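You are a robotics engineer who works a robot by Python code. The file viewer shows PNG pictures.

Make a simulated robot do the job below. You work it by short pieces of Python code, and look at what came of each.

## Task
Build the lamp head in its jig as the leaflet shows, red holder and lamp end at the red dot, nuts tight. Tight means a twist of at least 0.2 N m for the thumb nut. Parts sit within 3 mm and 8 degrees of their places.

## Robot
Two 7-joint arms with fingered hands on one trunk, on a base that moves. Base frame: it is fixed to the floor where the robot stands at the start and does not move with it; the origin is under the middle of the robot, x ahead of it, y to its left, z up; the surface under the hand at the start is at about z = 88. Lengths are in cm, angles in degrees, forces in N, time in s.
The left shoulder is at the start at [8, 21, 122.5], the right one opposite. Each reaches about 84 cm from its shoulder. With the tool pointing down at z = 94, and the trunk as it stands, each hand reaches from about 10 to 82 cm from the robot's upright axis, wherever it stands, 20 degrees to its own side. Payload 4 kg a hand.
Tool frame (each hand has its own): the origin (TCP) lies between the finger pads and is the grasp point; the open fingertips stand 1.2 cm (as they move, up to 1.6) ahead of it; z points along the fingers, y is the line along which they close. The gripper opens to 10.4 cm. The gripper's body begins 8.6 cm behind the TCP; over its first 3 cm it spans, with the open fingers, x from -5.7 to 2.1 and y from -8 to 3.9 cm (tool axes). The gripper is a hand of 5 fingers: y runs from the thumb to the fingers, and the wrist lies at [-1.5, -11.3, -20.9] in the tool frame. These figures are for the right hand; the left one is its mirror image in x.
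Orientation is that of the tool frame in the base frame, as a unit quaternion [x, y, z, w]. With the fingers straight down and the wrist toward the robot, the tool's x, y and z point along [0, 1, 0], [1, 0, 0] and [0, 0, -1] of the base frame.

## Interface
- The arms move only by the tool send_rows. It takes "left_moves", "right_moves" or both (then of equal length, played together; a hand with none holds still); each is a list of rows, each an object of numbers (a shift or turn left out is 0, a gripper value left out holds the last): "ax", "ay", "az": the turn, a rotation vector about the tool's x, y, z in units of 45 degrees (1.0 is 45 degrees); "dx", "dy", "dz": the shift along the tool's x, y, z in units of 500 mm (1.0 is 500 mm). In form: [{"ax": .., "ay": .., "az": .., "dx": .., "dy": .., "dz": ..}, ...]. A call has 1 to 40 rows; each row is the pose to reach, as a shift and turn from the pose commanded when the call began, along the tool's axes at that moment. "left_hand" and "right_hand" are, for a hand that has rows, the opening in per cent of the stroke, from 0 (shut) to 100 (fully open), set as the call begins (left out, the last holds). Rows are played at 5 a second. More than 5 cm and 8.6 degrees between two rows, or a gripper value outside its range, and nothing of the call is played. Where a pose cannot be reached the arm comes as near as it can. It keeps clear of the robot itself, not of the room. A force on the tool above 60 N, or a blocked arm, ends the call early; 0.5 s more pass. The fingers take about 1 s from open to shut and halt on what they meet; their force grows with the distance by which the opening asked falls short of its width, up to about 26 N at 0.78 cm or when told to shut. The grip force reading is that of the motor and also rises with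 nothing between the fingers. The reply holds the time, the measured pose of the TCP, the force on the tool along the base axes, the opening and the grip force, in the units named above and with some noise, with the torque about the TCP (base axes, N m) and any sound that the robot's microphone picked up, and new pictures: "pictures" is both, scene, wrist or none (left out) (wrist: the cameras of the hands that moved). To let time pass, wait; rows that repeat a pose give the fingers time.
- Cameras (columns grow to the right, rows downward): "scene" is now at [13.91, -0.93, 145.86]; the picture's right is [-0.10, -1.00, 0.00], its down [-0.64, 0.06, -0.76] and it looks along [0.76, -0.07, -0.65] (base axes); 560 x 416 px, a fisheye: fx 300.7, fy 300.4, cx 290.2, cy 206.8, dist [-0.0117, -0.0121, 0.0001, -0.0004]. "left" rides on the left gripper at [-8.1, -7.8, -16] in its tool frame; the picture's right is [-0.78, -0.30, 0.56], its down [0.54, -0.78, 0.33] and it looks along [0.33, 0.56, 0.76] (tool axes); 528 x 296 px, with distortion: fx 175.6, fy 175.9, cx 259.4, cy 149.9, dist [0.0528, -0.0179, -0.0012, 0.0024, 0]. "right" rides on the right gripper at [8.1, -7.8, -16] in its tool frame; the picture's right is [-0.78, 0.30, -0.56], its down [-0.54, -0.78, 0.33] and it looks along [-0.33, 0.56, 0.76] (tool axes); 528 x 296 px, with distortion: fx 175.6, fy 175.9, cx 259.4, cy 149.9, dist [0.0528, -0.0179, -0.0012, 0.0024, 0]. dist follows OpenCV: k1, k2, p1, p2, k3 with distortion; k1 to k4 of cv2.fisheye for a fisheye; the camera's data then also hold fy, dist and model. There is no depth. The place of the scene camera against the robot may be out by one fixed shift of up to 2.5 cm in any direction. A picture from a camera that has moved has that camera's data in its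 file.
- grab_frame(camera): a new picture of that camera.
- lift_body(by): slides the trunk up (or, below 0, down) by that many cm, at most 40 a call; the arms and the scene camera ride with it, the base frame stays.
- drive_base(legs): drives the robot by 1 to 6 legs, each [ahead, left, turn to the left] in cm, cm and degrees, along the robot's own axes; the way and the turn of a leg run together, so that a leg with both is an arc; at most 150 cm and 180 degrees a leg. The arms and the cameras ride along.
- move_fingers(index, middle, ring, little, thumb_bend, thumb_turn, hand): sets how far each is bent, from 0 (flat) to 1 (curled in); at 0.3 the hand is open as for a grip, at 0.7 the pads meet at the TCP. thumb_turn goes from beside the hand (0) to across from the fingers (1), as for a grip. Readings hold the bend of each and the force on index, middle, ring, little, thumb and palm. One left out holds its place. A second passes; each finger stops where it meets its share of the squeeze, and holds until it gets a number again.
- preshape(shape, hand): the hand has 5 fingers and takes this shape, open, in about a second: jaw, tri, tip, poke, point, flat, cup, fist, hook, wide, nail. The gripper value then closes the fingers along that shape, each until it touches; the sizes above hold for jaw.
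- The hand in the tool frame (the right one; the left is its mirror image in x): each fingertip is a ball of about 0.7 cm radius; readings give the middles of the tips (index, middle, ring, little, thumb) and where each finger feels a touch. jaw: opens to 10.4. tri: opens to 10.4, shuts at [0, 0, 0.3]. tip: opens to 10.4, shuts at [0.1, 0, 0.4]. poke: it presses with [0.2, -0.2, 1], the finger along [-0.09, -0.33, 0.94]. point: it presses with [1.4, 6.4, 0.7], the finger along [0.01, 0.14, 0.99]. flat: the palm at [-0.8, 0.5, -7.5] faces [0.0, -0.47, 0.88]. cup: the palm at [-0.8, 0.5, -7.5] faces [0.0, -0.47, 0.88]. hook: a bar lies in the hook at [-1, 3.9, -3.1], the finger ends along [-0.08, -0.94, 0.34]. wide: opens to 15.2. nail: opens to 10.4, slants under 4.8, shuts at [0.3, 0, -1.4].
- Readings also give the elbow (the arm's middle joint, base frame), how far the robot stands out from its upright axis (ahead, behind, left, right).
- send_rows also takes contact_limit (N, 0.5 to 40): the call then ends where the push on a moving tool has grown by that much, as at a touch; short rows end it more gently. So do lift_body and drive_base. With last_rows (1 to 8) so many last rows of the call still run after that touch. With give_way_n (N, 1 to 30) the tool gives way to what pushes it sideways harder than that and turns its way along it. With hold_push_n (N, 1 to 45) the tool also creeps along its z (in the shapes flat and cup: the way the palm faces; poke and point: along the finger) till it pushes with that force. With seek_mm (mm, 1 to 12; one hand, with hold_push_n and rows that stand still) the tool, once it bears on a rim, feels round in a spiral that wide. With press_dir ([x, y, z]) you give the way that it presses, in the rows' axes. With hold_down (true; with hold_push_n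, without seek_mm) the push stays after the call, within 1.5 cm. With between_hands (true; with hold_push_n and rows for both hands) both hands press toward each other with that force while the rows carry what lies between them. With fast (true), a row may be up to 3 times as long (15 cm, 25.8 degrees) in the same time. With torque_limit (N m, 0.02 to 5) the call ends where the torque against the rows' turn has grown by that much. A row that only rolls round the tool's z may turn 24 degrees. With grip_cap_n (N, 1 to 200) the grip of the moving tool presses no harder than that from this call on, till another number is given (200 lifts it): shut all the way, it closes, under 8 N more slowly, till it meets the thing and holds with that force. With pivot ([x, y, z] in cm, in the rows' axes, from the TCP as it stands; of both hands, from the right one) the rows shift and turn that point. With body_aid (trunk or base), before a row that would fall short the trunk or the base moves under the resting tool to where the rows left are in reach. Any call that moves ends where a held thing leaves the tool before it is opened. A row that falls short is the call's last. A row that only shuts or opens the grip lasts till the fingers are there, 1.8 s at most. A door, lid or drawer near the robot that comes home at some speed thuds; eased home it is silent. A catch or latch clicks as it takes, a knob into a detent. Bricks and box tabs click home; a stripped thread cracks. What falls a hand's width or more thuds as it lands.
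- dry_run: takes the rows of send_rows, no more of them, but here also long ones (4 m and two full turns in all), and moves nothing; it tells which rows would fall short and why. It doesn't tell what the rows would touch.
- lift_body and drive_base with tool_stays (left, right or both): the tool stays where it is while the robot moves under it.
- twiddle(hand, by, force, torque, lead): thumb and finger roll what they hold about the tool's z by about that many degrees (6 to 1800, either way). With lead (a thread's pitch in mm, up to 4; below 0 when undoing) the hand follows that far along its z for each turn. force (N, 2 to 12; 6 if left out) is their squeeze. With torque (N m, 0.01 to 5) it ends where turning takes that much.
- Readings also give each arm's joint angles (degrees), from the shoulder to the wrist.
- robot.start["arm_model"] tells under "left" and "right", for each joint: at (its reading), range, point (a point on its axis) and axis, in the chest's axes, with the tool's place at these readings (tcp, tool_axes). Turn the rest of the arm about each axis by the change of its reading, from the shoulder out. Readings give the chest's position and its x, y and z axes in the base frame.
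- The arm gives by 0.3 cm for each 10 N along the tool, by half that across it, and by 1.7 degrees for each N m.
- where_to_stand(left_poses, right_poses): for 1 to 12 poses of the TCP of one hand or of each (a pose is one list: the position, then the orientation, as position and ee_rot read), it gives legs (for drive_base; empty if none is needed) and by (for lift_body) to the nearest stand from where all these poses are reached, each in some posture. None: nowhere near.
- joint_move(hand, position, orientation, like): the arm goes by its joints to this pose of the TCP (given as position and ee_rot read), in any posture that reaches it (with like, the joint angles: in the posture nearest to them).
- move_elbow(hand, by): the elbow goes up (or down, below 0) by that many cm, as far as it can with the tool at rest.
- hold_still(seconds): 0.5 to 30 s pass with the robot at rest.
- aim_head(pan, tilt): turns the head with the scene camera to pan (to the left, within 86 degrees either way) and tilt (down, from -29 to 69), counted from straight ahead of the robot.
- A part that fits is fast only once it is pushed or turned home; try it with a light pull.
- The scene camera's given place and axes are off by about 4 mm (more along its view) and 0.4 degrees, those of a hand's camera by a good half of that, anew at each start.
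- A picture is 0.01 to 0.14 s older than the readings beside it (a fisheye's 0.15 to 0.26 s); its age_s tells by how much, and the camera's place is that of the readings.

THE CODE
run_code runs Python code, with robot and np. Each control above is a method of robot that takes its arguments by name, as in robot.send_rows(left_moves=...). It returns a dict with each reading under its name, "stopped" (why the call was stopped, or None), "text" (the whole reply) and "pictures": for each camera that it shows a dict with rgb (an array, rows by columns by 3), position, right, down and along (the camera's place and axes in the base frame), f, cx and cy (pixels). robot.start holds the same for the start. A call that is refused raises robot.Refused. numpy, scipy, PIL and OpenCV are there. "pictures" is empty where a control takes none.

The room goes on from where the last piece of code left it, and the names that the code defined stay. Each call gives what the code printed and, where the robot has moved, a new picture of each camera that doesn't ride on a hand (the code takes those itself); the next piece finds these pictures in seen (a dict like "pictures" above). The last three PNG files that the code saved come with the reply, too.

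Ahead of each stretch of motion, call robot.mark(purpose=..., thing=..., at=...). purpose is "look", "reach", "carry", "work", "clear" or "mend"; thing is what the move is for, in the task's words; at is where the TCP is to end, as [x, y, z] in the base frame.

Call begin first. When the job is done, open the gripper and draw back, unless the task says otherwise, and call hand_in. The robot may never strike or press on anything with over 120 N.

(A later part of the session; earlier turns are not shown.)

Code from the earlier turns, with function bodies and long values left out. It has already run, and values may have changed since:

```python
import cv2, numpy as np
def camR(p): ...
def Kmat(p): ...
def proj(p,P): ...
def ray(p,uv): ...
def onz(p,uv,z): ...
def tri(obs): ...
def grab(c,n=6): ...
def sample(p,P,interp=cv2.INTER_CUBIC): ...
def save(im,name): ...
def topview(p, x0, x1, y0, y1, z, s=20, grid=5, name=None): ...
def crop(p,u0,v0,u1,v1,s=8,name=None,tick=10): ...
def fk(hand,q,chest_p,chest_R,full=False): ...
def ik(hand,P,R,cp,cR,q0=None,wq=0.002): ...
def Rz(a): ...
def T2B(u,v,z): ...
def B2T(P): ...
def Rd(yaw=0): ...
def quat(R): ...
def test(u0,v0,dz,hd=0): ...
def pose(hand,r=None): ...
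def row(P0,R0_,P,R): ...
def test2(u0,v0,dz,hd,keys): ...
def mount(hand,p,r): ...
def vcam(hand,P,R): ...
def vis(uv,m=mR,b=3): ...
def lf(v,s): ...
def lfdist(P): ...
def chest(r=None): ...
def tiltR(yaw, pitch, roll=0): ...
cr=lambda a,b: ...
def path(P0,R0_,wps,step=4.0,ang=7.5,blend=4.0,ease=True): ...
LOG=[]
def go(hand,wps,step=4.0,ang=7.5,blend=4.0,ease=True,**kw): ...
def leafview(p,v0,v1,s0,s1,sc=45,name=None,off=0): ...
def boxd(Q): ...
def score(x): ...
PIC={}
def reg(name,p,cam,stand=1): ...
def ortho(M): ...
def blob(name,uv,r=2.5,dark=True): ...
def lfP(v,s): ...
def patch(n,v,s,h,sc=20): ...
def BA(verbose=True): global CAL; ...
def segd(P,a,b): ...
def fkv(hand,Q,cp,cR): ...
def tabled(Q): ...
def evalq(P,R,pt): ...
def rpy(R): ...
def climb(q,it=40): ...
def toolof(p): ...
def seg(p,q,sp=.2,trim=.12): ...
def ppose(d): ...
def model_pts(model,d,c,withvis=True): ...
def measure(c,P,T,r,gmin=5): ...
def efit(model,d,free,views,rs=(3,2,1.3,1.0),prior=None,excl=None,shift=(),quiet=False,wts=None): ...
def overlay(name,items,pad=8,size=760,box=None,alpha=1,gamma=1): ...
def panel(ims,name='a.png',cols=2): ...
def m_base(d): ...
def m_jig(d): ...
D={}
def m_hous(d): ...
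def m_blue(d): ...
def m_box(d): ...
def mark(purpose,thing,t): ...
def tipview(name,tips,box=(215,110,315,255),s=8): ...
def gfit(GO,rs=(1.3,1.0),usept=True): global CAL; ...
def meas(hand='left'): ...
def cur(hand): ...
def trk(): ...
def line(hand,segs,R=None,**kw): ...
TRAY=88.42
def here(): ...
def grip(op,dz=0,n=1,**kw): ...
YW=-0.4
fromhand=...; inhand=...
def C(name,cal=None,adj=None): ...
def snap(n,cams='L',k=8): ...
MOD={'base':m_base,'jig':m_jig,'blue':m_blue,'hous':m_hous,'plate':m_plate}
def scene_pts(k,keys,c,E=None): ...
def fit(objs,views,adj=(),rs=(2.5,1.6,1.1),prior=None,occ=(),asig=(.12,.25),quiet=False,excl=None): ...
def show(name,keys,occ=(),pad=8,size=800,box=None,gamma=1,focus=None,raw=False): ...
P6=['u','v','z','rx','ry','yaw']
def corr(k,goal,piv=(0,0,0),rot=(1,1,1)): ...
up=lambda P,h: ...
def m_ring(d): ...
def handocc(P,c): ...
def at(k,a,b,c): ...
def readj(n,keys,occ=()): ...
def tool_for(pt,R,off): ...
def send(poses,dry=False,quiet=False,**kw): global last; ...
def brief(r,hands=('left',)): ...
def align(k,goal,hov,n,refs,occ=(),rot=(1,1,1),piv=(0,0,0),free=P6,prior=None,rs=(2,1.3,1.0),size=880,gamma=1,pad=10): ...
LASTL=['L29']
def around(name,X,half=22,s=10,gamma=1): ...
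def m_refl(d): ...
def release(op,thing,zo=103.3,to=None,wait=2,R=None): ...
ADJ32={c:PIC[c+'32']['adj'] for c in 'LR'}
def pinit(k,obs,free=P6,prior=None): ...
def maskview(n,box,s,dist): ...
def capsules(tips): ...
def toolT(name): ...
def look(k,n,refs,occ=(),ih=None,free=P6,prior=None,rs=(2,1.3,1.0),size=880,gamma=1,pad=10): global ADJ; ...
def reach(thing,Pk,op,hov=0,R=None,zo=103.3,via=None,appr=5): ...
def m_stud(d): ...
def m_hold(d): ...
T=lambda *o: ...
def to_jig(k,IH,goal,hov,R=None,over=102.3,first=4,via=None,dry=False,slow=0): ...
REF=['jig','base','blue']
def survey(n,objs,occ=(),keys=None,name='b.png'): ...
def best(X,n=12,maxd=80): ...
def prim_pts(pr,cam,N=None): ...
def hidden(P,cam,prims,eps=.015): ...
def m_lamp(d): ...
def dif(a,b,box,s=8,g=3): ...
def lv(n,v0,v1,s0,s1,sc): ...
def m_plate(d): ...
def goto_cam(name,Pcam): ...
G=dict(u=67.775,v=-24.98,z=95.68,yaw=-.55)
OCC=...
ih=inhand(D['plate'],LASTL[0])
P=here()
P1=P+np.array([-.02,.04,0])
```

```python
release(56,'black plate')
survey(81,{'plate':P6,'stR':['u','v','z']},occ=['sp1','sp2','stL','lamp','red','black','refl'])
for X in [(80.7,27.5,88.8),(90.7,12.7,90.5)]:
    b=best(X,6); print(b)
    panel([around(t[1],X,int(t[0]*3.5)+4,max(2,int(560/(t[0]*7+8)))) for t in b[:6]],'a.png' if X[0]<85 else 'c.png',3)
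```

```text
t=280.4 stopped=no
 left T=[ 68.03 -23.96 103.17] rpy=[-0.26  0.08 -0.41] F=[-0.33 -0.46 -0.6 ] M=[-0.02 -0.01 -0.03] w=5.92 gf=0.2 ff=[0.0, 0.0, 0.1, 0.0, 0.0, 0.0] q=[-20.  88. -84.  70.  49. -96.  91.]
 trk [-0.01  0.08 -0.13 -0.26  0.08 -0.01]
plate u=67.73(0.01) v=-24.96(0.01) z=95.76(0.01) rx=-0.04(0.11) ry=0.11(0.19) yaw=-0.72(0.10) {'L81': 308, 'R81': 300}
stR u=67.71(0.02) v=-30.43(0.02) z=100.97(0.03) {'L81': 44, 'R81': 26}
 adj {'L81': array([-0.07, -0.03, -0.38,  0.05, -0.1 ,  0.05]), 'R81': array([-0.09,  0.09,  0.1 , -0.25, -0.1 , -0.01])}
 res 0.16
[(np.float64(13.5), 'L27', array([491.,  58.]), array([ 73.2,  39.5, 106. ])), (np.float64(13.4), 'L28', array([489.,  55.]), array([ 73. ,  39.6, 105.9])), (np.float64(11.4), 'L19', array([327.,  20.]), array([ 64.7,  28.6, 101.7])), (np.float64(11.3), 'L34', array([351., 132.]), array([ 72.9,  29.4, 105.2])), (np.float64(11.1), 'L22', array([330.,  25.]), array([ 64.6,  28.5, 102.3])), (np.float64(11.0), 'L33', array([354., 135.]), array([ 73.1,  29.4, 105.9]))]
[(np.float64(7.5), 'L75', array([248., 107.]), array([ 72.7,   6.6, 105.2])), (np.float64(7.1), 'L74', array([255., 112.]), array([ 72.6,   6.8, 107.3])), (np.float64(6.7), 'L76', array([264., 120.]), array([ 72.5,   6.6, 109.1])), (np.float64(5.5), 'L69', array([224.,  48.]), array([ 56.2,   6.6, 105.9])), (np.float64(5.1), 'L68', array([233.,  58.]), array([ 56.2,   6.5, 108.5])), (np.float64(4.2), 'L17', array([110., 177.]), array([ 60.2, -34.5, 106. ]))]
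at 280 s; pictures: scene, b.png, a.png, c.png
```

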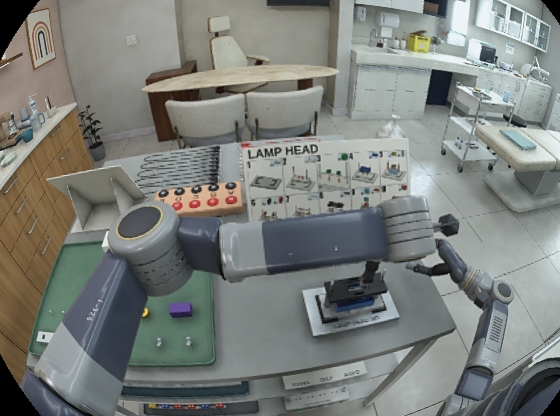

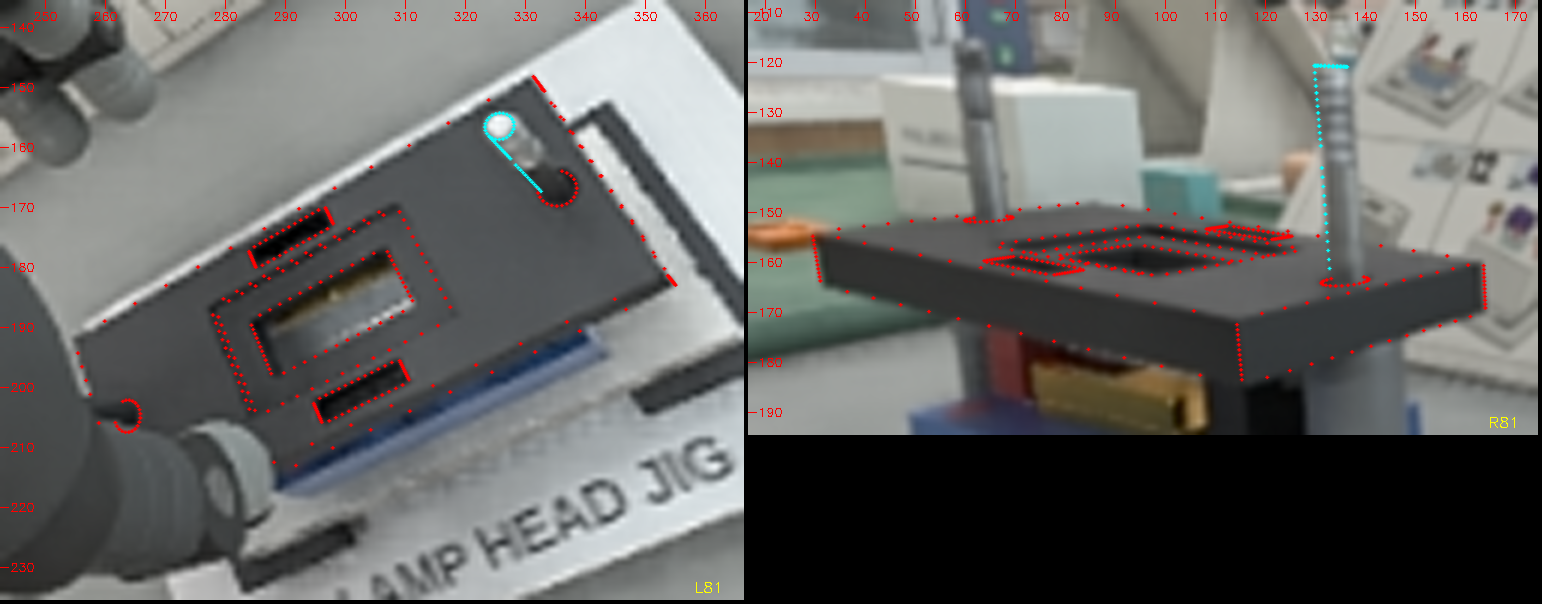

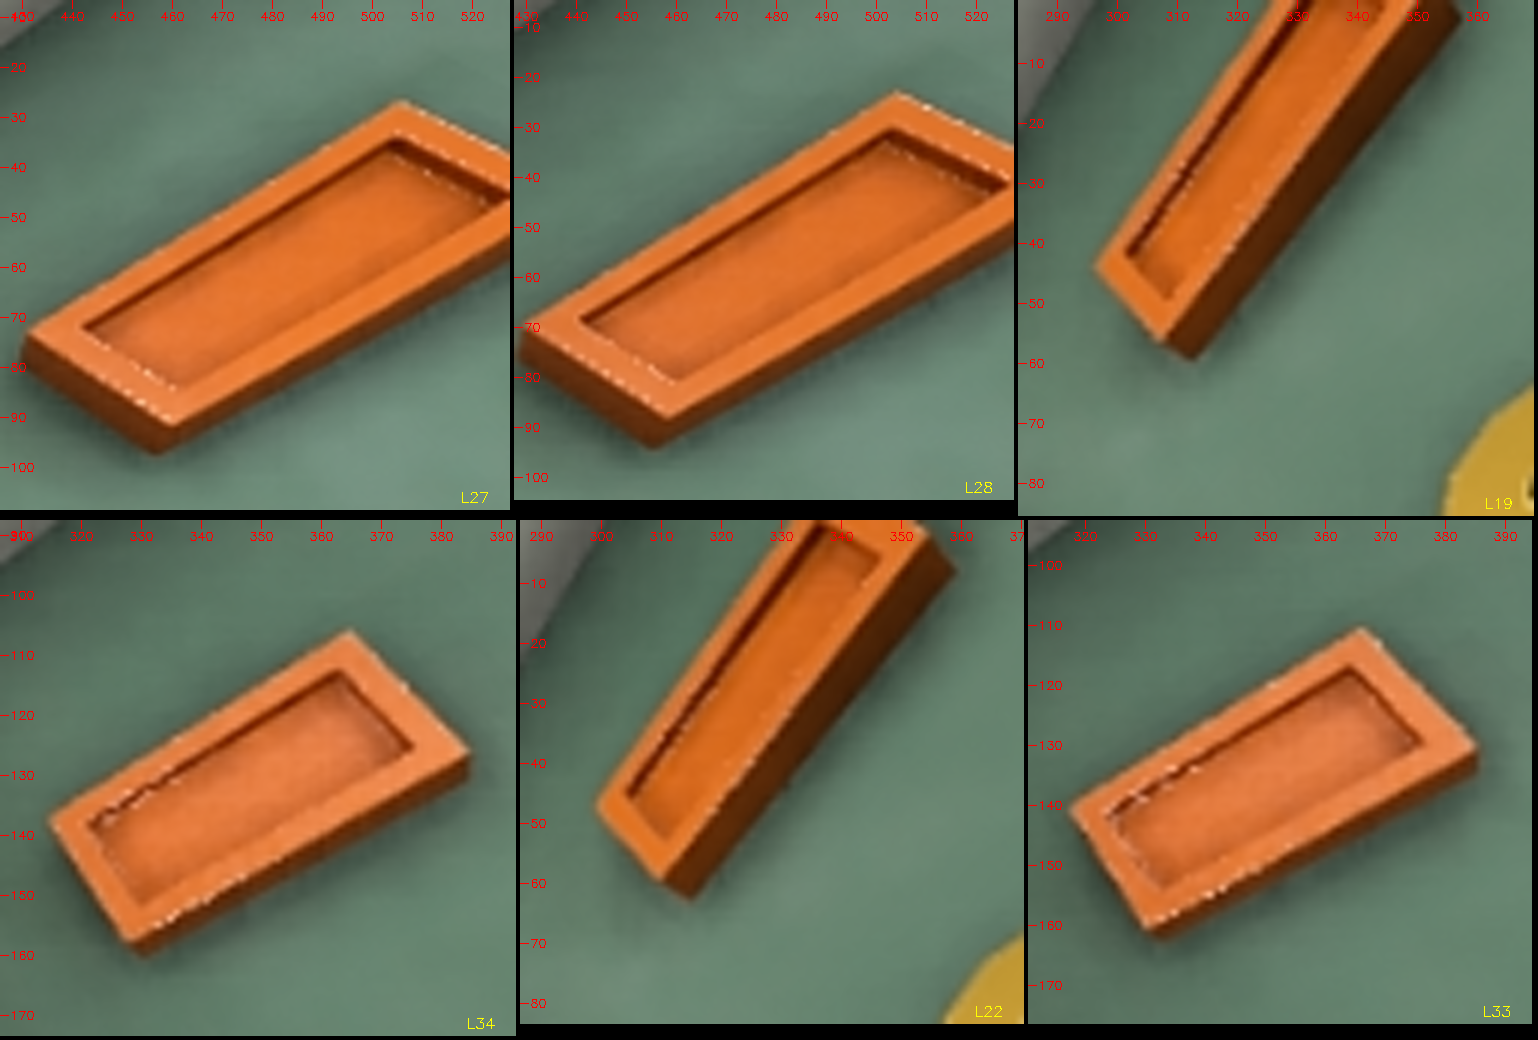

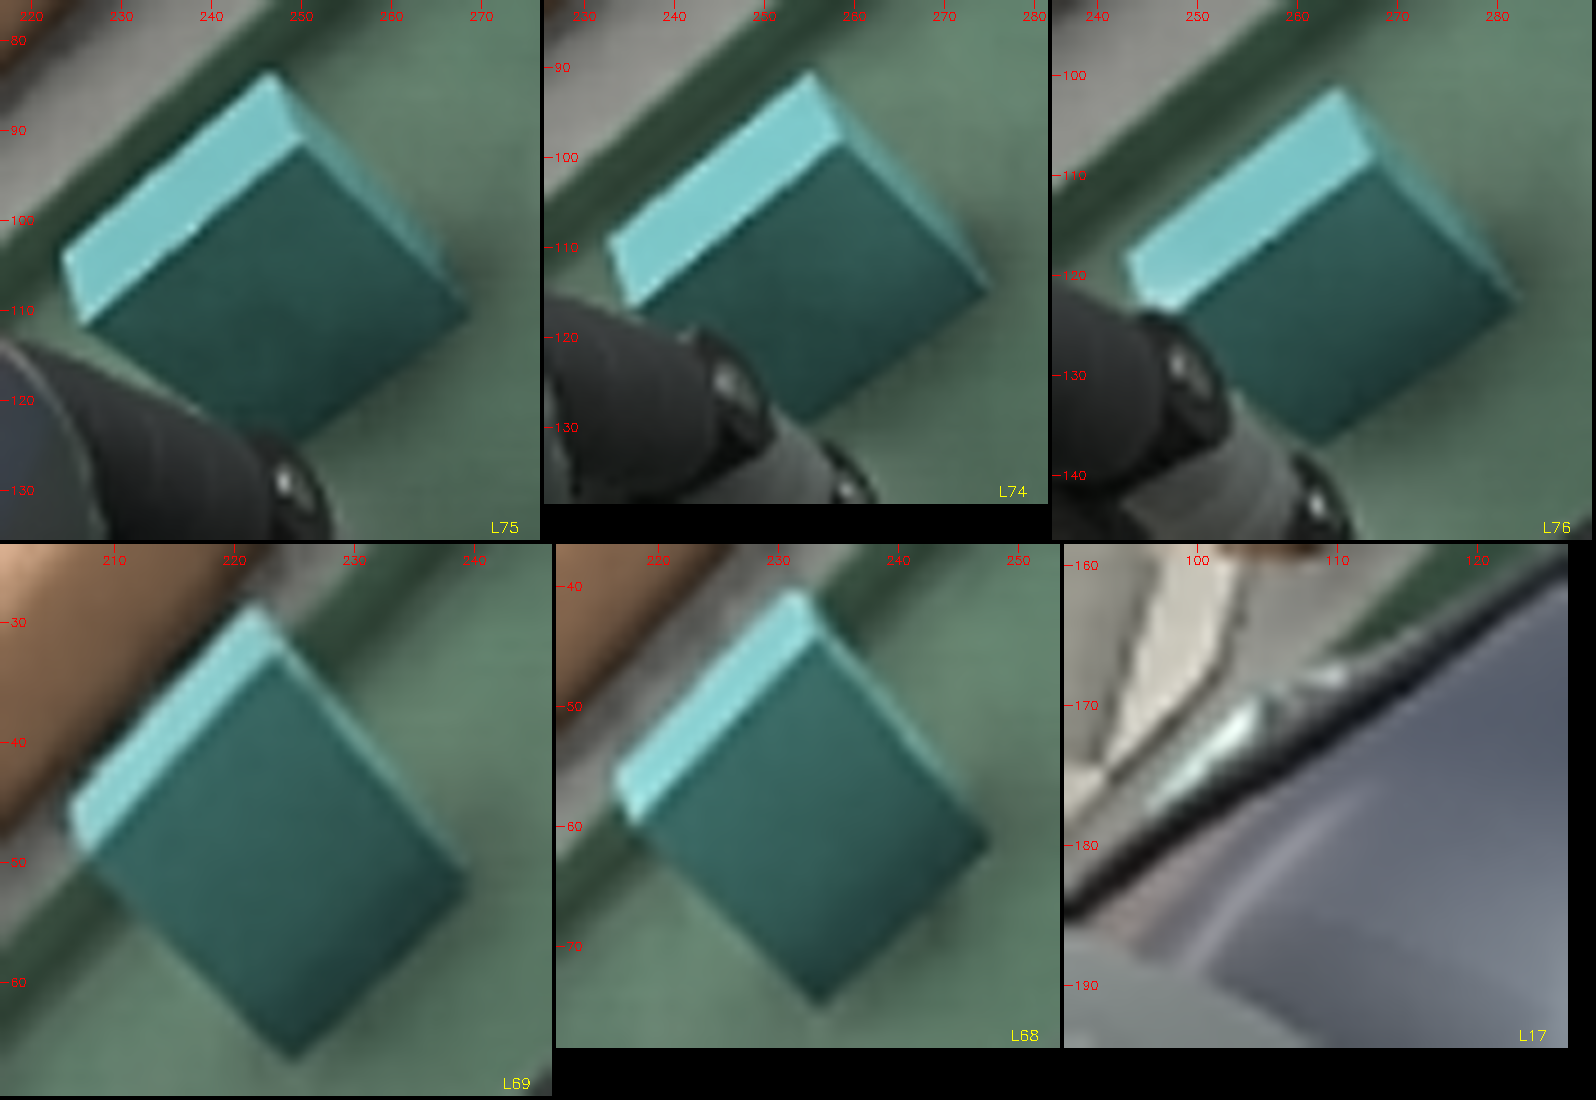

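```python
def m_filt(d):
    A,B,h=d['A'],d['B'],d['h']; rd=d['rd']; a,b=d['a'],d['b']
    o=[('rect',0,0,h,A,B),('rect',0,0,0,A,B),('occ',0,0,0,h-rd,A,B)]
    for s in(1,-1):
        o+=[('occ',s*(A+a)/4,0,0,h,(A-a)/2,B),('occ',0,s*(B+b)/4,0,h,A,(B-b)/2)]
        for t in(1,-1): o.append(('seg',(s*A/2,t*B/2,0),(s*A/2,t*B/2,h)))
    return o+[('rect',0,0,h,a,b),('rect',0,0,h-rd,a,b)]
MOD['filt']=m_filt; MOD['guide']=m_box
c=C('L34')
for uv,z in [((364.5,105.5),89.1),((384.8,126),89.1),((328,157.5),89.1),((314.3,137.5),89.1),((363,112),89.1),((375.5,125.5),89.1),((320.5,138.5),89.1),((330.3,160.3),88.42)]: print(onz(c,uv,z))
c=C('L75'); print(onz(c,(268.5,110.5),88.42)); print(onz(C('L76'),(262,137),88.42), onz(C('L76'),(282,123),88.42))
print(tri([(C('L75'),(250,91.5)),(C('L69'),(223.5,32.5)),(C('L76'),(268,108.3))]))
print(tri([(C('L75'),(246.5,83.3)),(C('L69'),(221.5,28.3)),(C('L76'),(264,101))]))
```

```text
[82.06 25.39 89.1 ]
[79.46 25.4  89.1 ]
[79.51 30.35 89.1 ]
[82.04 30.41 89.1 ]
[81.58 25.82 89.1 ]
[79.9  25.85 89.1 ]
[81.57 29.97 89.1 ]
[79.43 30.35 88.42]
[89.91 10.92 88.42]
[89.94 14.74 88.42] [89.9  10.86 88.42]
(array([89.97, 10.87, 92.57]), [array([0.18, 0.2 ]), array([ 0.32, -0.33]), array([-0.59,  0.18])])
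(array([91.58, 10.89, 92.61]), [array([0.03, 0.42]), array([ 0.27, -0.31]), array([-0.38, -0.03])])
at 280 s; pictures: none, as the robot has not moved
```

```python
D['filt']=dict(u=80.77,v=27.88,z=TRAY,yaw=0,rx=0,ry=0,A=2.56,B=4.98,h=.72,a=1.68,b=4.1,rd=.25)
D['guide']=dict(u=90.74,v=12.8,z=TRAY,yaw=-.4,rx=0,ry=0,A=1.6,B=3.87,h=4.15)
V=['L34','L33','L28','L22']
fit({'filt':['u','v','yaw','A','B','h','a','b','rd']},V,adj=V[1:],rs=(3,2,1.3,1))
V2=['L75','L76','L74','L69','L68']
fit({'guide':['u','v','yaw','A','B','h']},V2,adj=V2[3:],rs=(2,1.3,1))
panel([show(n,['filt'],size=600) for n in ['L34','L28','L22']]+[show(n,['guide'],size=600) for n in ['L75','L76','L69']],cols=3)
print(D['plate'])
```

```text
filt u=80.67(0.01) v=27.91(0.01) yaw=-0.29(0.17) A=2.55(0.01) B=4.94(0.01) h=0.84(0.01) a=1.71(0.01) b=4.09(0.01) rd=0.01(0.01) {'L34': 174, 'L33': 167, 'L28': 168, 'L22': 149}
 adj {'L33': array([-0.03,  0.01, -0.12, -0.03,  0.11,  0.06]), 'L28': array([ 0.04,  0.02, -0.06,  0.03,  0.21,  0.05]), 'L22': array([ 0.  ,  0.06, -0.15, -0.03,  0.  ,  0.03])}
 res 0.09
guide u=90.60(0.02) v=12.78(0.01) yaw=-0.65(0.43) A=1.60(0.02) B=3.97(0.02) h=4.33(0.02) {'L75': 89, 'L76': 90, 'L74': 94, 'L69': 91, 'L68': 89}
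 adj {'L69': array([-0.07, -0.04, -0.1 ,  0.34, -0.07, -0.14]), 'L68': array([-0.08, -0.05, -0.01,  0.2 , -0.12, -0.12])}
 res 0.12
{'u': 67.73402254291396, 'v': -24.956542717722986, 'z': 95.76106292511865, 'yaw': -0.7174512393069684, 'h': 1.1270579359854371, 'A': 4.766312770345725, 'B': 12.610920917620094, 'a': 2.745588424455344, 'b': 4.993862704740901, 'sb': 5.498929550212353, 'r': 0.36600291228048437, 'ta': 1.8690953511694264, 'tw': 0.49787483809918626, 'tl': 2.105092683300134, 'rd': 0.2762832601542698, 'wa': 1.4224880738078252, 'wb': 3.604554664352938, 'rx': -0.039998029869110656, 'ry': 0.10668868184791128}
at 280 s; pictures: a.png
```

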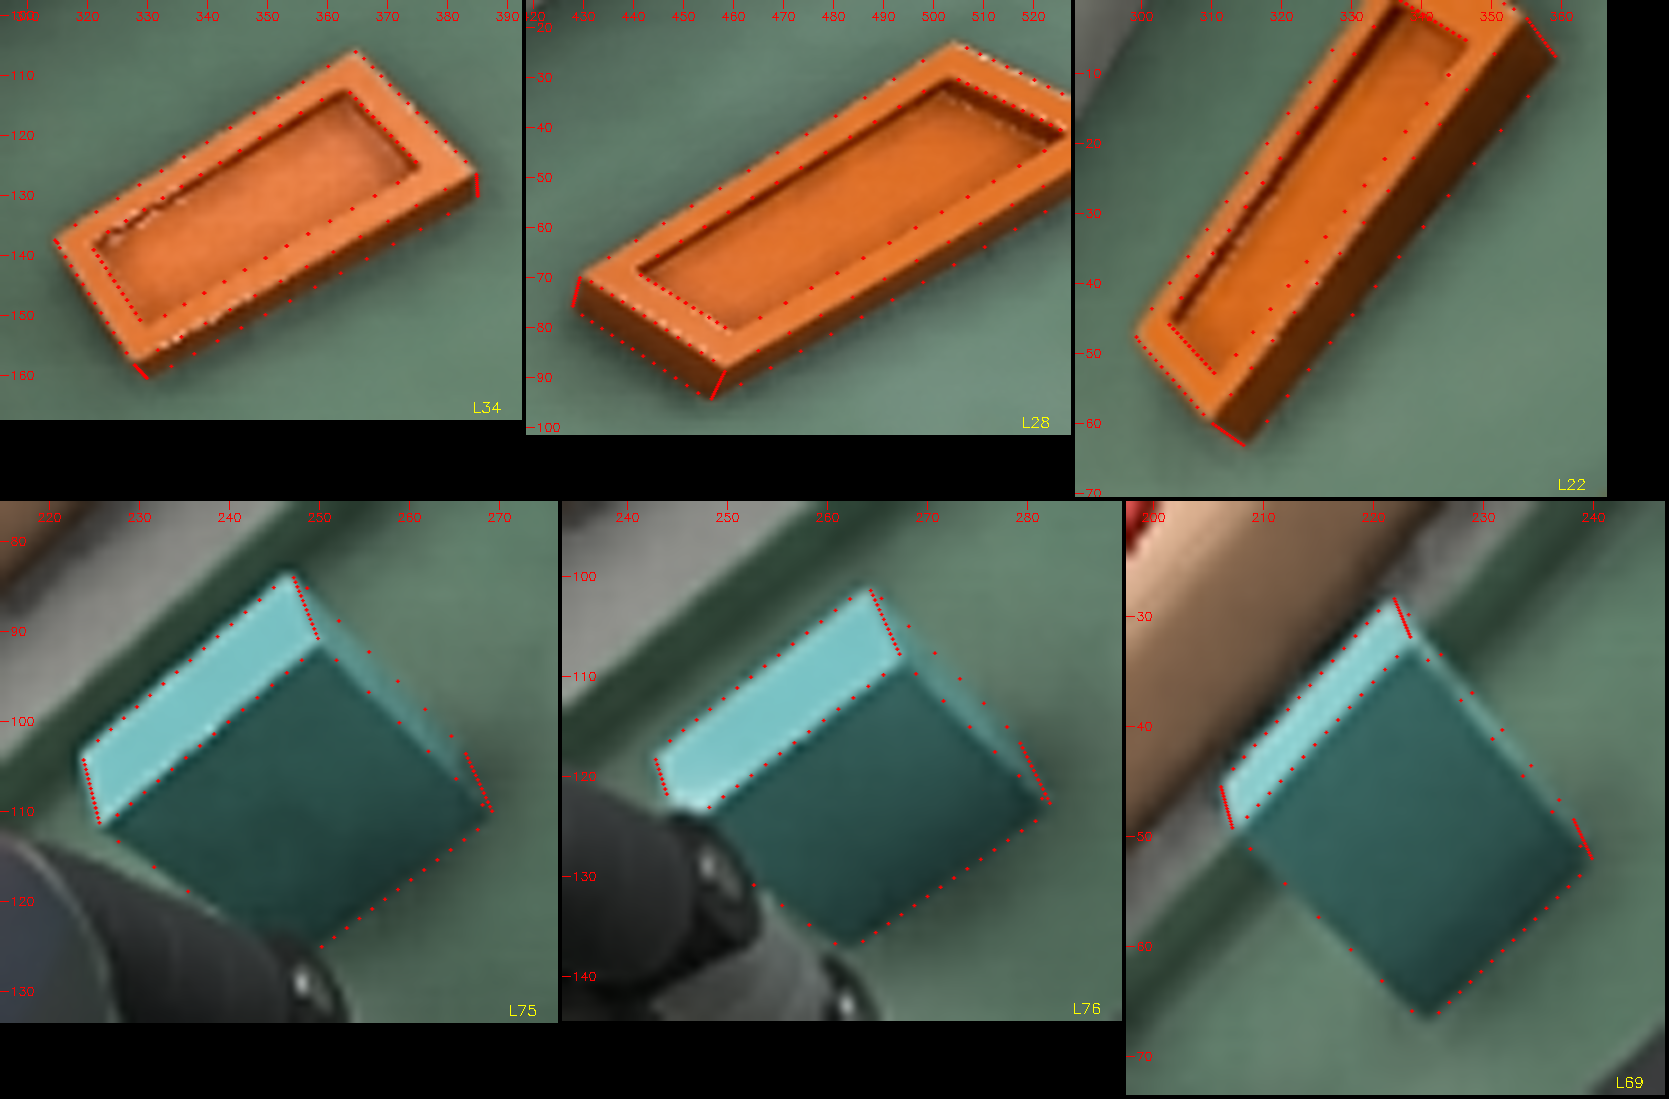

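```python
D['filt']['rd']=.27; D['plate']['b']=5.13
for r in LOG:
    if r.get('left_shape')=='nail': print(r['t'],B2T(np.array(r['left_position'])).round(2),r['left_grip_width'],r['left_grip_force'],r['left_fingertips'][0],r['left_fingertips'][4],r.get('left_touch'),r['left_ft_force'])
print(D['ring1'])
ims=[]
for n in ['R23','R24','R25']:
    c=C(n); ims.append(around(n,PIC[n]['hand'][0]-[0,0,1],40,7))
panel(ims,cols=3)
```

```text
41.3 [72.2  35.51 91.18] 2.78 0.1 [-0.17, 2.02, -1.43] [-0.21, -2.26, -1.51] None [-0.8, -0.6, 0.1]
42.8 [72.28 35.46 88.23] 2.78 0.1 [-0.17, 2.02, -1.43] [-0.21, -2.26, -1.51] None [0.0, 0.2, 0.2]
43.9 [72.22 35.45 87.84] 2.78 0.1 [-0.17, 2.02, -1.43] [-0.21, -2.26, -1.51] None [0.5, -0.4, -0.2]
44.9 [72.23 35.42 87.66] 2.82 0.0 [-0.22, 1.97, -1.45] [-0.21, -2.26, -1.51] [[-0.6, 1.57, -0.82], None, None, None, [-0.21, -2.23, -0.84]] [0.5, 0.6, 3.1]
46.6 [72.27 35.4  87.71] 1.18 5.2 [-0.27, 1.2, -1.4] [-0.31, -1.54, -1.51] [[-0.29, 0.96, -0.87], None, None, None, [0.05, -0.85, -1.13]] [0.4, -0.9, 2.3]
47.6 [72.28 35.33 90.04] 1.13 5.0 [-0.27, 1.2, -1.4] [-0.31, -1.54, -1.51] [[-0.05, 0.7, -1.07], None, None, None, [0.01, -0.97, -1.17]] [0.6, 0.4, -0.3]
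53.0 [ 68.1  -26.96  92.02] 1.13 5.1 [-0.44, 1.17, -1.38] [-0.14, -1.42, -1.45] [[-0.11, 0.74, -1.03], None, None, None, [0.03, -0.78, -1.15]] [-0.8, 0.7, -0.2]
54.9 [ 67.8  -26.89  91.69] 1.02 4.3 [-0.41, 1.11, -1.4] [-0.14, -1.42, -1.45] [[-0.04, 0.77, -1.0], None, None, None, [-0.15, -0.85, -1.33]] [1.5, -0.1, 1.1]
56.4 [ 67.77 -27.06  91.55] 0.99 4.6 [-0.41, 1.11, -1.4] [-0.27, -1.45, -1.46] [[0.01, 0.61, -1.01], None, None, None, [-0.09, -0.84, -1.4]] [0.3, -0.5, -0.9]
58.9 [ 67.91 -27.03  90.52] 1.0 4.8 [-0.41, 1.11, -1.4] [-0.34, -1.39, -1.5] [[-0.15, 0.61, -0.99], None, None, None, [-0.16, -0.82, -1.4]] [0.8, -0.6, 1.2]
61.2 [ 67.88 -26.95  94.68] 2.7 0.1 [-0.21, 2.13, -1.39] [-0.22, -2.18, -1.49] None [1.2, -0.6, -1.0]
66.9 [72.23 40.85 89.73] 2.7 0.1 [-0.21, 2.13, -1.39] [-0.22, -2.18, -1.49] None [-1.0, 0.0, -1.5]
67.9 [72.22 40.92 88.2 ] 2.7 0.1 [-0.21, 2.13, -1.39] [-0.22, -2.18, -1.49] None [-0.6, 0.0, -0.2]
69.0 [72.33 40.86 88.05] 2.71 0.1 [-0.21, 2.13, -1.39] [-0.22, -2.18, -1.49] [[-0.62, 1.67, -0.71], None, None, None, [-0.82, -1.62, -0.8]] [0.7, -0.3, 3.7]
70.7 [72.31 40.88 87.93] 1.11 4.5 [-0.23, 1.15, -1.42] [-0.29, -1.35, -1.6] [[-0.35, 0.67, -0.86], None, None, None, [-0.23, -0.84, -1.0]] [0.6, -0.3, 3.4]
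72.0 [72.25 40.88 90.25] 1.05 3.2 [-0.42, 1.26, -1.29] [-0.29, -1.35, -1.6] [[-0.15, 0.75, -1.06], None, None, None, [-0.19, -0.92, -1.1]] [0.6, 0.4, 0.6]
78.3 [ 68.52 -22.22  92.3 ] 1.0 3.0 [-0.44, 1.05, -1.34] [-0.24, -1.49, -1.46] [[-0.12, 0.75, -0.91], None, None, None, [-0.04, -0.86, -1.1]] [0.1, 0.2, -0.2]
79.4 [ 67.88 -22.54  92.24] 1.0 3.4 [-0.44, 1.05, -1.34] [-0.24, -1.49, -1.46] [[-0.14, 0.68, -0.95], None, None, None, [-0.08, -0.87, -1.14]] [-0.5, 0.5, -0.2]
82.1 [ 68.06 -22.62  91.33] 1.01 3.5 [-0.44, 1.05, -1.34] [-0.19, -1.53, -1.4] [[-0.22, 0.54, -0.9], None, None, None, [-0.12, -0.89, -1.08]] [-0.3, 1.2, 1.0]
85.3 [ 68.   -17.65 104.59] 2.7 0.1 [-0.38, 2.14, -1.37] [-0.18, -2.17, -1.51] None [-0.3, -0.3, 0.3]
{'u': 67.87534480988081, 'v': -22.86015414167025, 'z': 91.06453667917162, 'yaw': 0.5721873102452575, 'h': 0.8, 'R': 0.78, 'r': 0.43, 'rx': 0, 'ry': 0}
at 280 s; pictures: a.png
```

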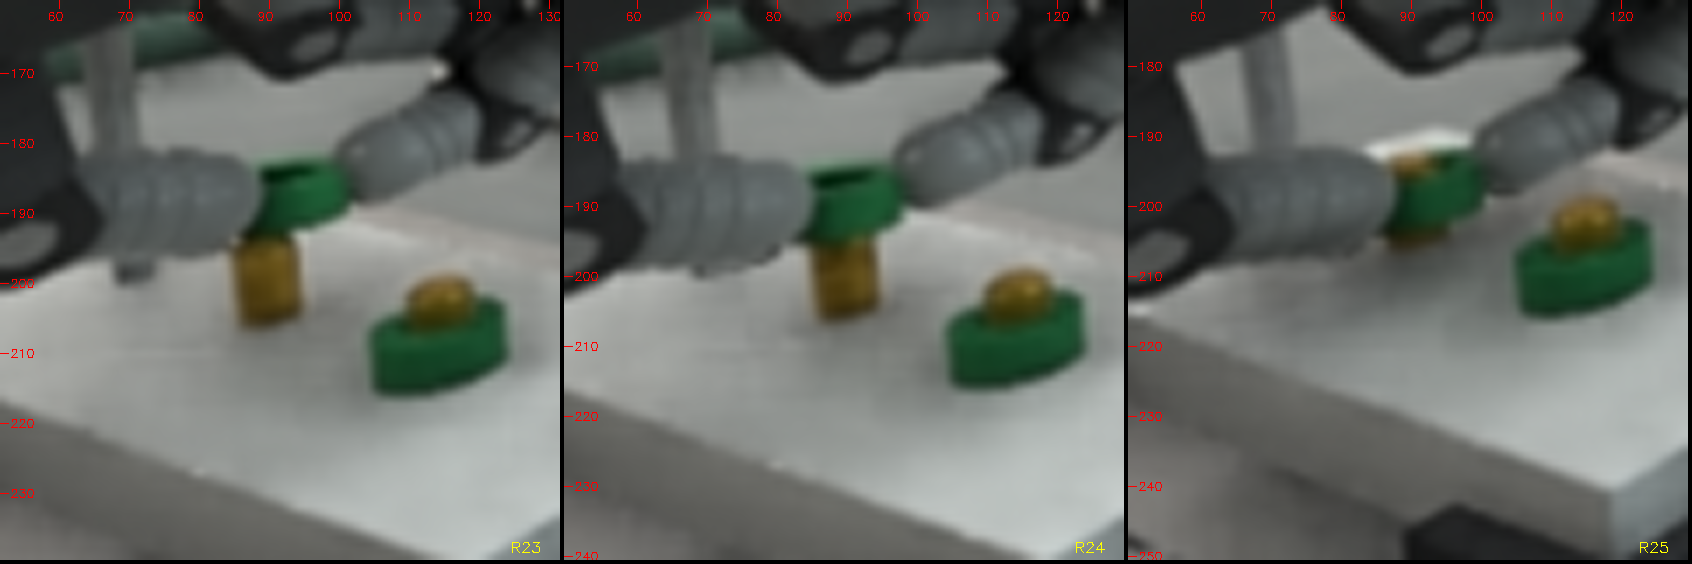

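```python
Pk=np.array([80.67+.15,27.91+.22,87.9]); R=Rd(YW)
mark('reach','filter frame',Pk)
r=robot.preshape(shape='nail',hand='left'); last=r
wp=[(T2B(69,-8,103.3),R),(T2B(Pk[0]-2,Pk[1]-6,99.5),R),(T2B(Pk[0]-.5,Pk[1],94),R),(T2B(*up(Pk,1.8)),R)]
t=go('left',wp,blend=3,dry=True); print(t)
if 'short' not in t:
    go('left',wp,blend=3,left_hand=35); trk(); print(last['left_fingertips'])
    snap(82,'L',12); PIC['L82']['adj']=ADJ32['L'].copy()
    fit({'filt':['u','v','yaw']},['L82'],rs=(3,2,1.2)); print(toolT('L82')[0])
    panel([show('L82',['filt'],pad=25,size=1000)],'a.png',1)
```

```text
every row is in reach
left fingertips at the last pose, as now bent (base frame): [[89.8, 12.8, 89.1], [83.9, 14.8, 93.9], [83.8, 16.5, 94.9], [83.9, 17.6, 95.5], [78.3, 14.9, 89.1]]
t=286.4 stopped=no
 left T=[80.57 28.06 89.44] rpy=[-0.34  0.12 -0.39] F=[-0.71  0.59 -0.1 ] M=[-0.01  0.03  0.02] w=3.62 gf=0.0 ff=[0.1, 0.0, 0.0, 0.0, 0.0, 0.0] q=[ 70.  70. -95.  90.  51. -52.  33.]
 trk [-0.25 -0.07 -0.26 -0.34  0.12  0.01]
[[-0.13, 2.52, -1.34], [0.95, -0.36, -4.74], [2.47, -0.71, -5.56], [3.69, -0.83, -6.22], [-0.18, -2.59, -1.5]]
filt u=80.75(0.01) v=27.90(0.01) yaw=-0.16(0.40) {'L82': 131}
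 res 0.18
[80.49 28.03 89.67]
at 286 s; pictures: scene, a.png
```

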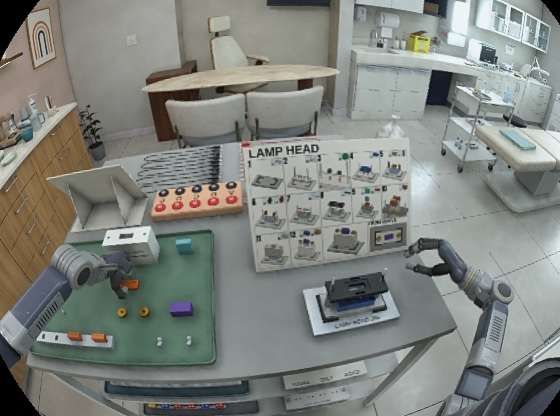

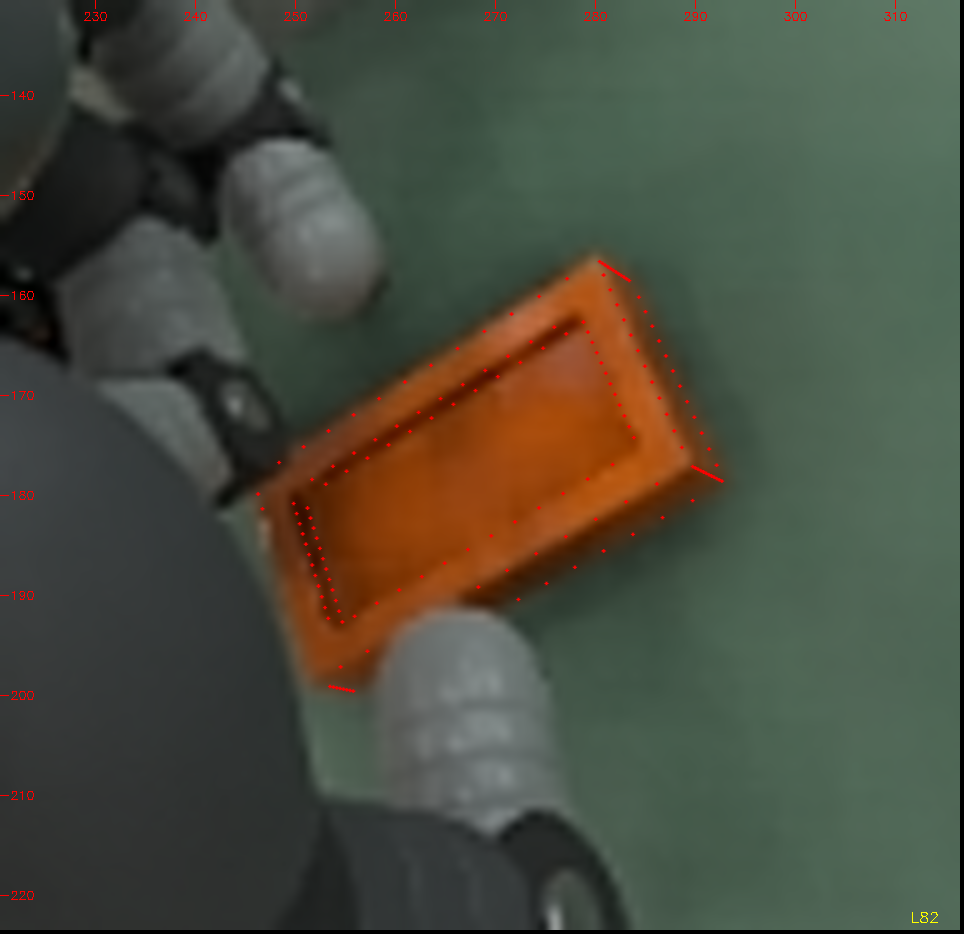

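```python
fit({'filt':['u','v','z','yaw']},['L82'],rs=(2.5,1.5,1.1,1)); 
panel([show('L82',['filt'],pad=25,size=1000)],'a.png',1)
```

```text
filt u=80.67(0.03) v=27.83(0.03) z=88.57(0.06) yaw=-0.39(0.39) {'L82': 130}
 res 0.14
at 286 s; pictures: a.png
```

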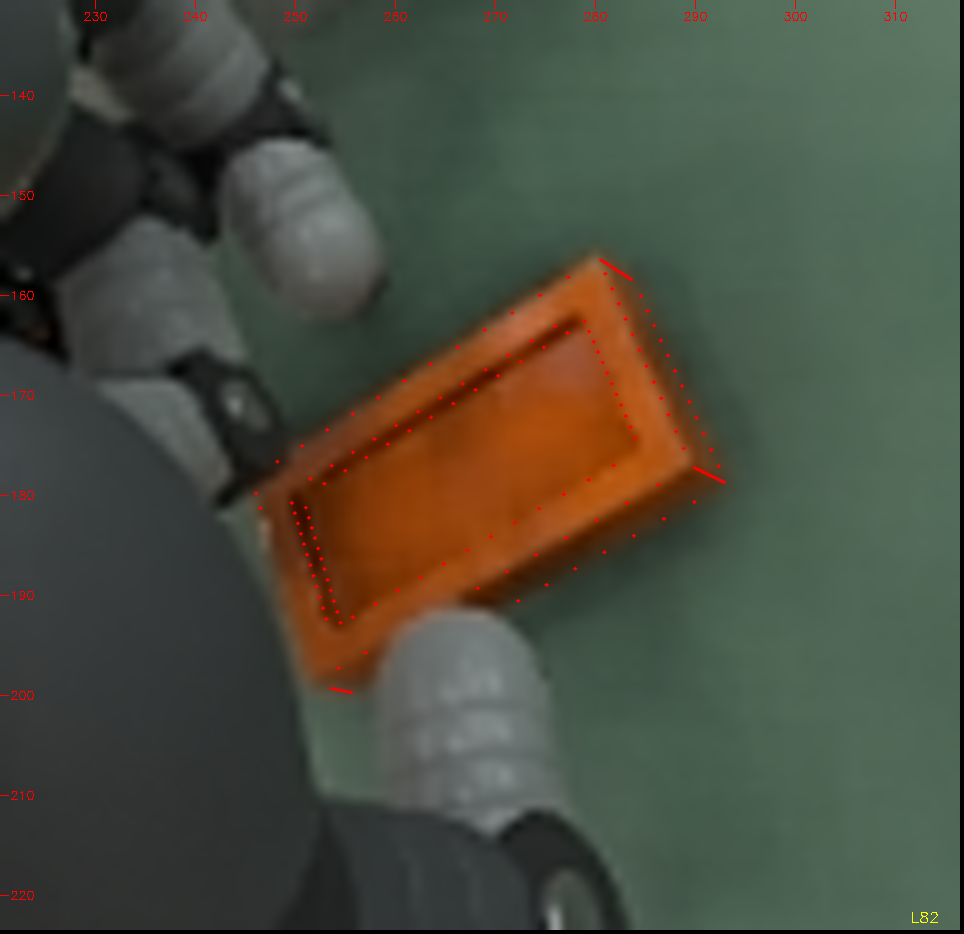

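```python
Pc=goto_cam('L82',[80.73,28.06,0]); Pc[2]=87.67+.26
r=line('left',[(up(Pc,.35),.6),(up(Pc,-.3),.11)],contact_limit=2)
print(r['left_touch'])
```

```text
t=288.3 stopped=stopped in row 7 (left hand): the force on the tool changed by as much
 left T=[80.82 28.06 87.69] rpy=[-0.46  0.13 -0.47] F=[-0.4   1.15  1.1 ] M=[ 0.    0.04 -0.03] w=3.61 gf=0.1 ff=[0.3, 0.0, 0.0, 0.0, 0.1, 0.1] q=[ 70.  68. -96.  88.  49. -51.  33.]
 left_touch: [[-0.56, 2.1, -0.59], -, -, -, -]
 trk [-0.24 -0.1   0.   -0.46  0.14 -0.07]
[[-0.56, 2.1, -0.59], None, None, None, None]
at 288 s; pictures: scene
```

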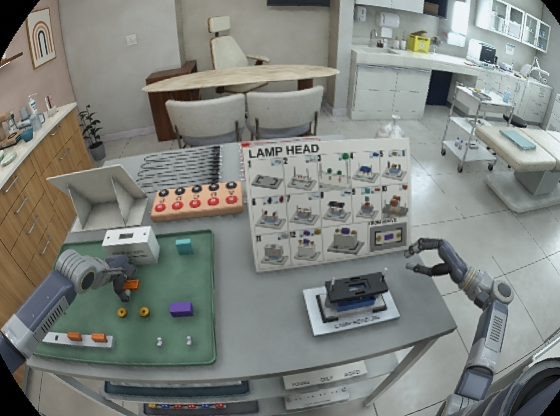

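```python
r=grip(0,dz=.1,n=1,grip_cap_n=6)
print(r['left_touch'])
snap(83,'L',10); PIC['L83']['adj']=ADJ32['L'].copy()
fit({'filt':P6},['L83'],rs=(3,2,1.2,1),prior={'z':.1,'rx':2,'ry':2}); IH0=inhand(D['filt'],'L83'); print(IH0)
panel([show('L83',['filt'],pad=25,size=1000)],'a.png',1)
```

```text
t=289.4 stopped=no
 left T=[80.86 28.09 87.77] rpy=[-0.42  0.15 -0.44] F=[-0.54  0.21 -0.4 ] M=[-0.01  0.01 -0.02] w=2.29 gf=5.7 ff=[3.2, 0.0, 0.0, 0.0, 3.2, 0.1] q=[ 70.  68. -96.  88.  49. -51.  33.]
 left_touch: [[-0.11, 1.24, -1.1], -, -, -, [-0.22, -1.4, -1.52]]
 tips [[-0.29, 1.75, -1.42], [0.89, -0.46, -4.92], [2.46, -0.71, -5.71], [3.64, -0.82, -6.35], [-0.15, -1.94, -1.53]]
[[-0.11, 1.24, -1.1], None, None, None, [-0.22, -1.4, -1.52]]
filt u=80.61(0.06) v=27.81(0.04) z=88.56(0.09) rx=1.69(1.01) ry=-0.17(1.07) yaw=-0.26(0.62) {'L83': 88}
 res 0.1
(array([-0.25, -0.17, -0.55]), array([[ 0.  ,  1.  , -0.03],
       [ 1.  , -0.  , -0.  ],
       [-0.  , -0.03, -1.  ]]))
at 289 s; pictures: scene, a.png
```

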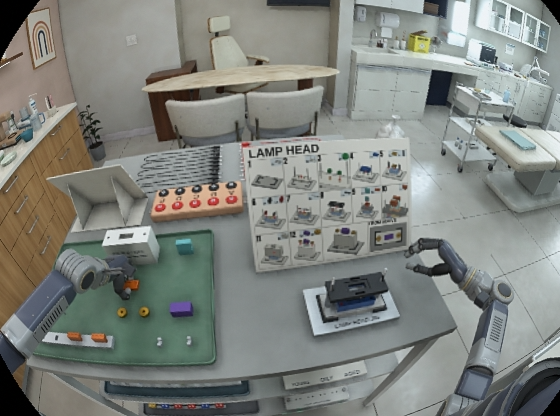

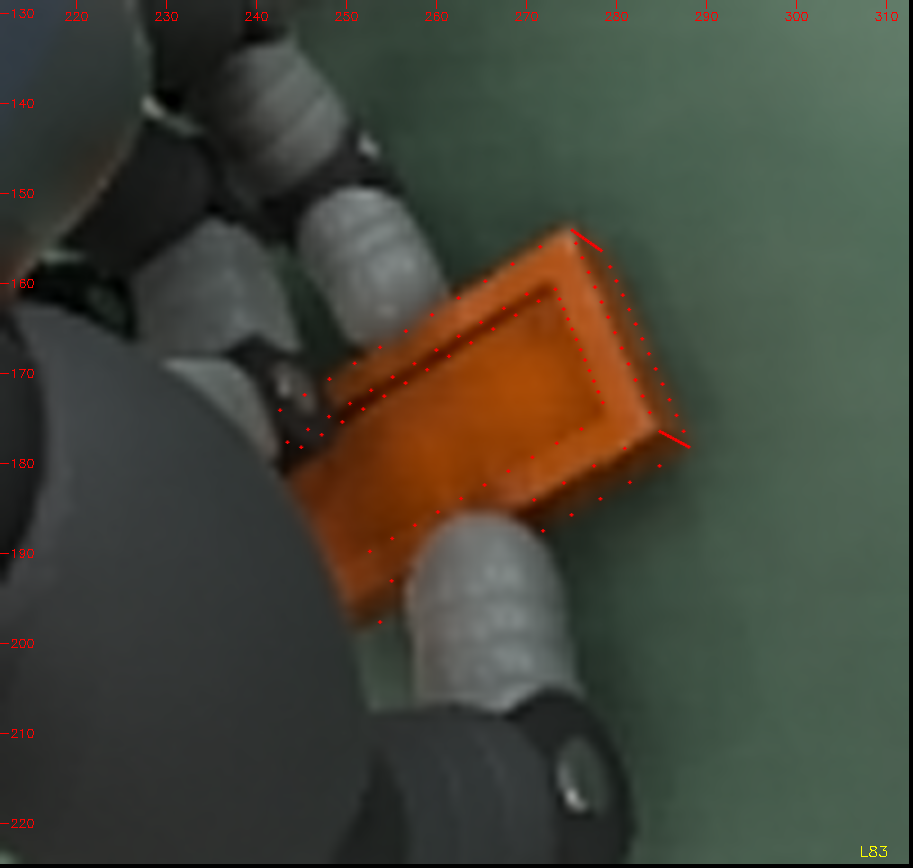

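```python
mark('carry','filter frame',[67.9,-24.7,96.1])
P=here()
line('left',[(up(P,.8),.4),(up(P,3.2),.8)])
snap(84,'L',10); PIC['L84']['adj']=ADJ32['L'].copy()
D['filt']=fromhand(D['filt'],IH0,'L84'); print({p:round(D['filt'][p],2) for p in P6})
fit({'filt':P6},['L84'],rs=(3,2,1.2,1),prior={'z':.1,'rx':4,'ry':4}); IH=inhand(D['filt'],'L84'); print(IH); LASTL[0]='L84'
panel([show('L84',['filt'],pad=20,size=900),show('L83',['filt'],pad=20,size=900,raw=True)],'a.png',2)
```

```text
t=290.8 stopped=no
 left T=[80.83 28.27 91.02] rpy=[-0.37  0.12 -0.46] F=[-0.57 -0.81 -0.6 ] M=[ 0.01 -0.02  0.01] w=2.0 gf=5.9 ff=[7.0, 0.1, 0.0, 0.0, 7.0, 0.0] q=[ 70.  71. -93.  90.  52. -54.  32.]
 left_touch: [[-0.1, 1.2, -1.13], -, -, -, [-0.16, -1.44, -1.23]]
 trk [-0.23  0.11  0.03 -0.37  0.13 -0.06]
{'u': np.float64(80.57), 'v': np.float64(27.99), 'z': np.float64(91.81), 'rx': np.float64(1.74), 'ry': np.float64(-0.19), 'yaw': np.float64(-0.27)}
filt u=80.54(0.06) v=27.93(0.03) z=91.78(0.10) rx=1.80(0.92) ry=1.67(1.12) yaw=-0.17(0.50) {'L84': 100}
 res 0.08
(array([-0.32, -0.2 , -0.52]), array([[ 0.  ,  1.  , -0.03],
       [ 1.  , -0.  ,  0.03],
       [ 0.03, -0.03, -1.  ]]))
at 291 s; pictures: scene, a.png
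```

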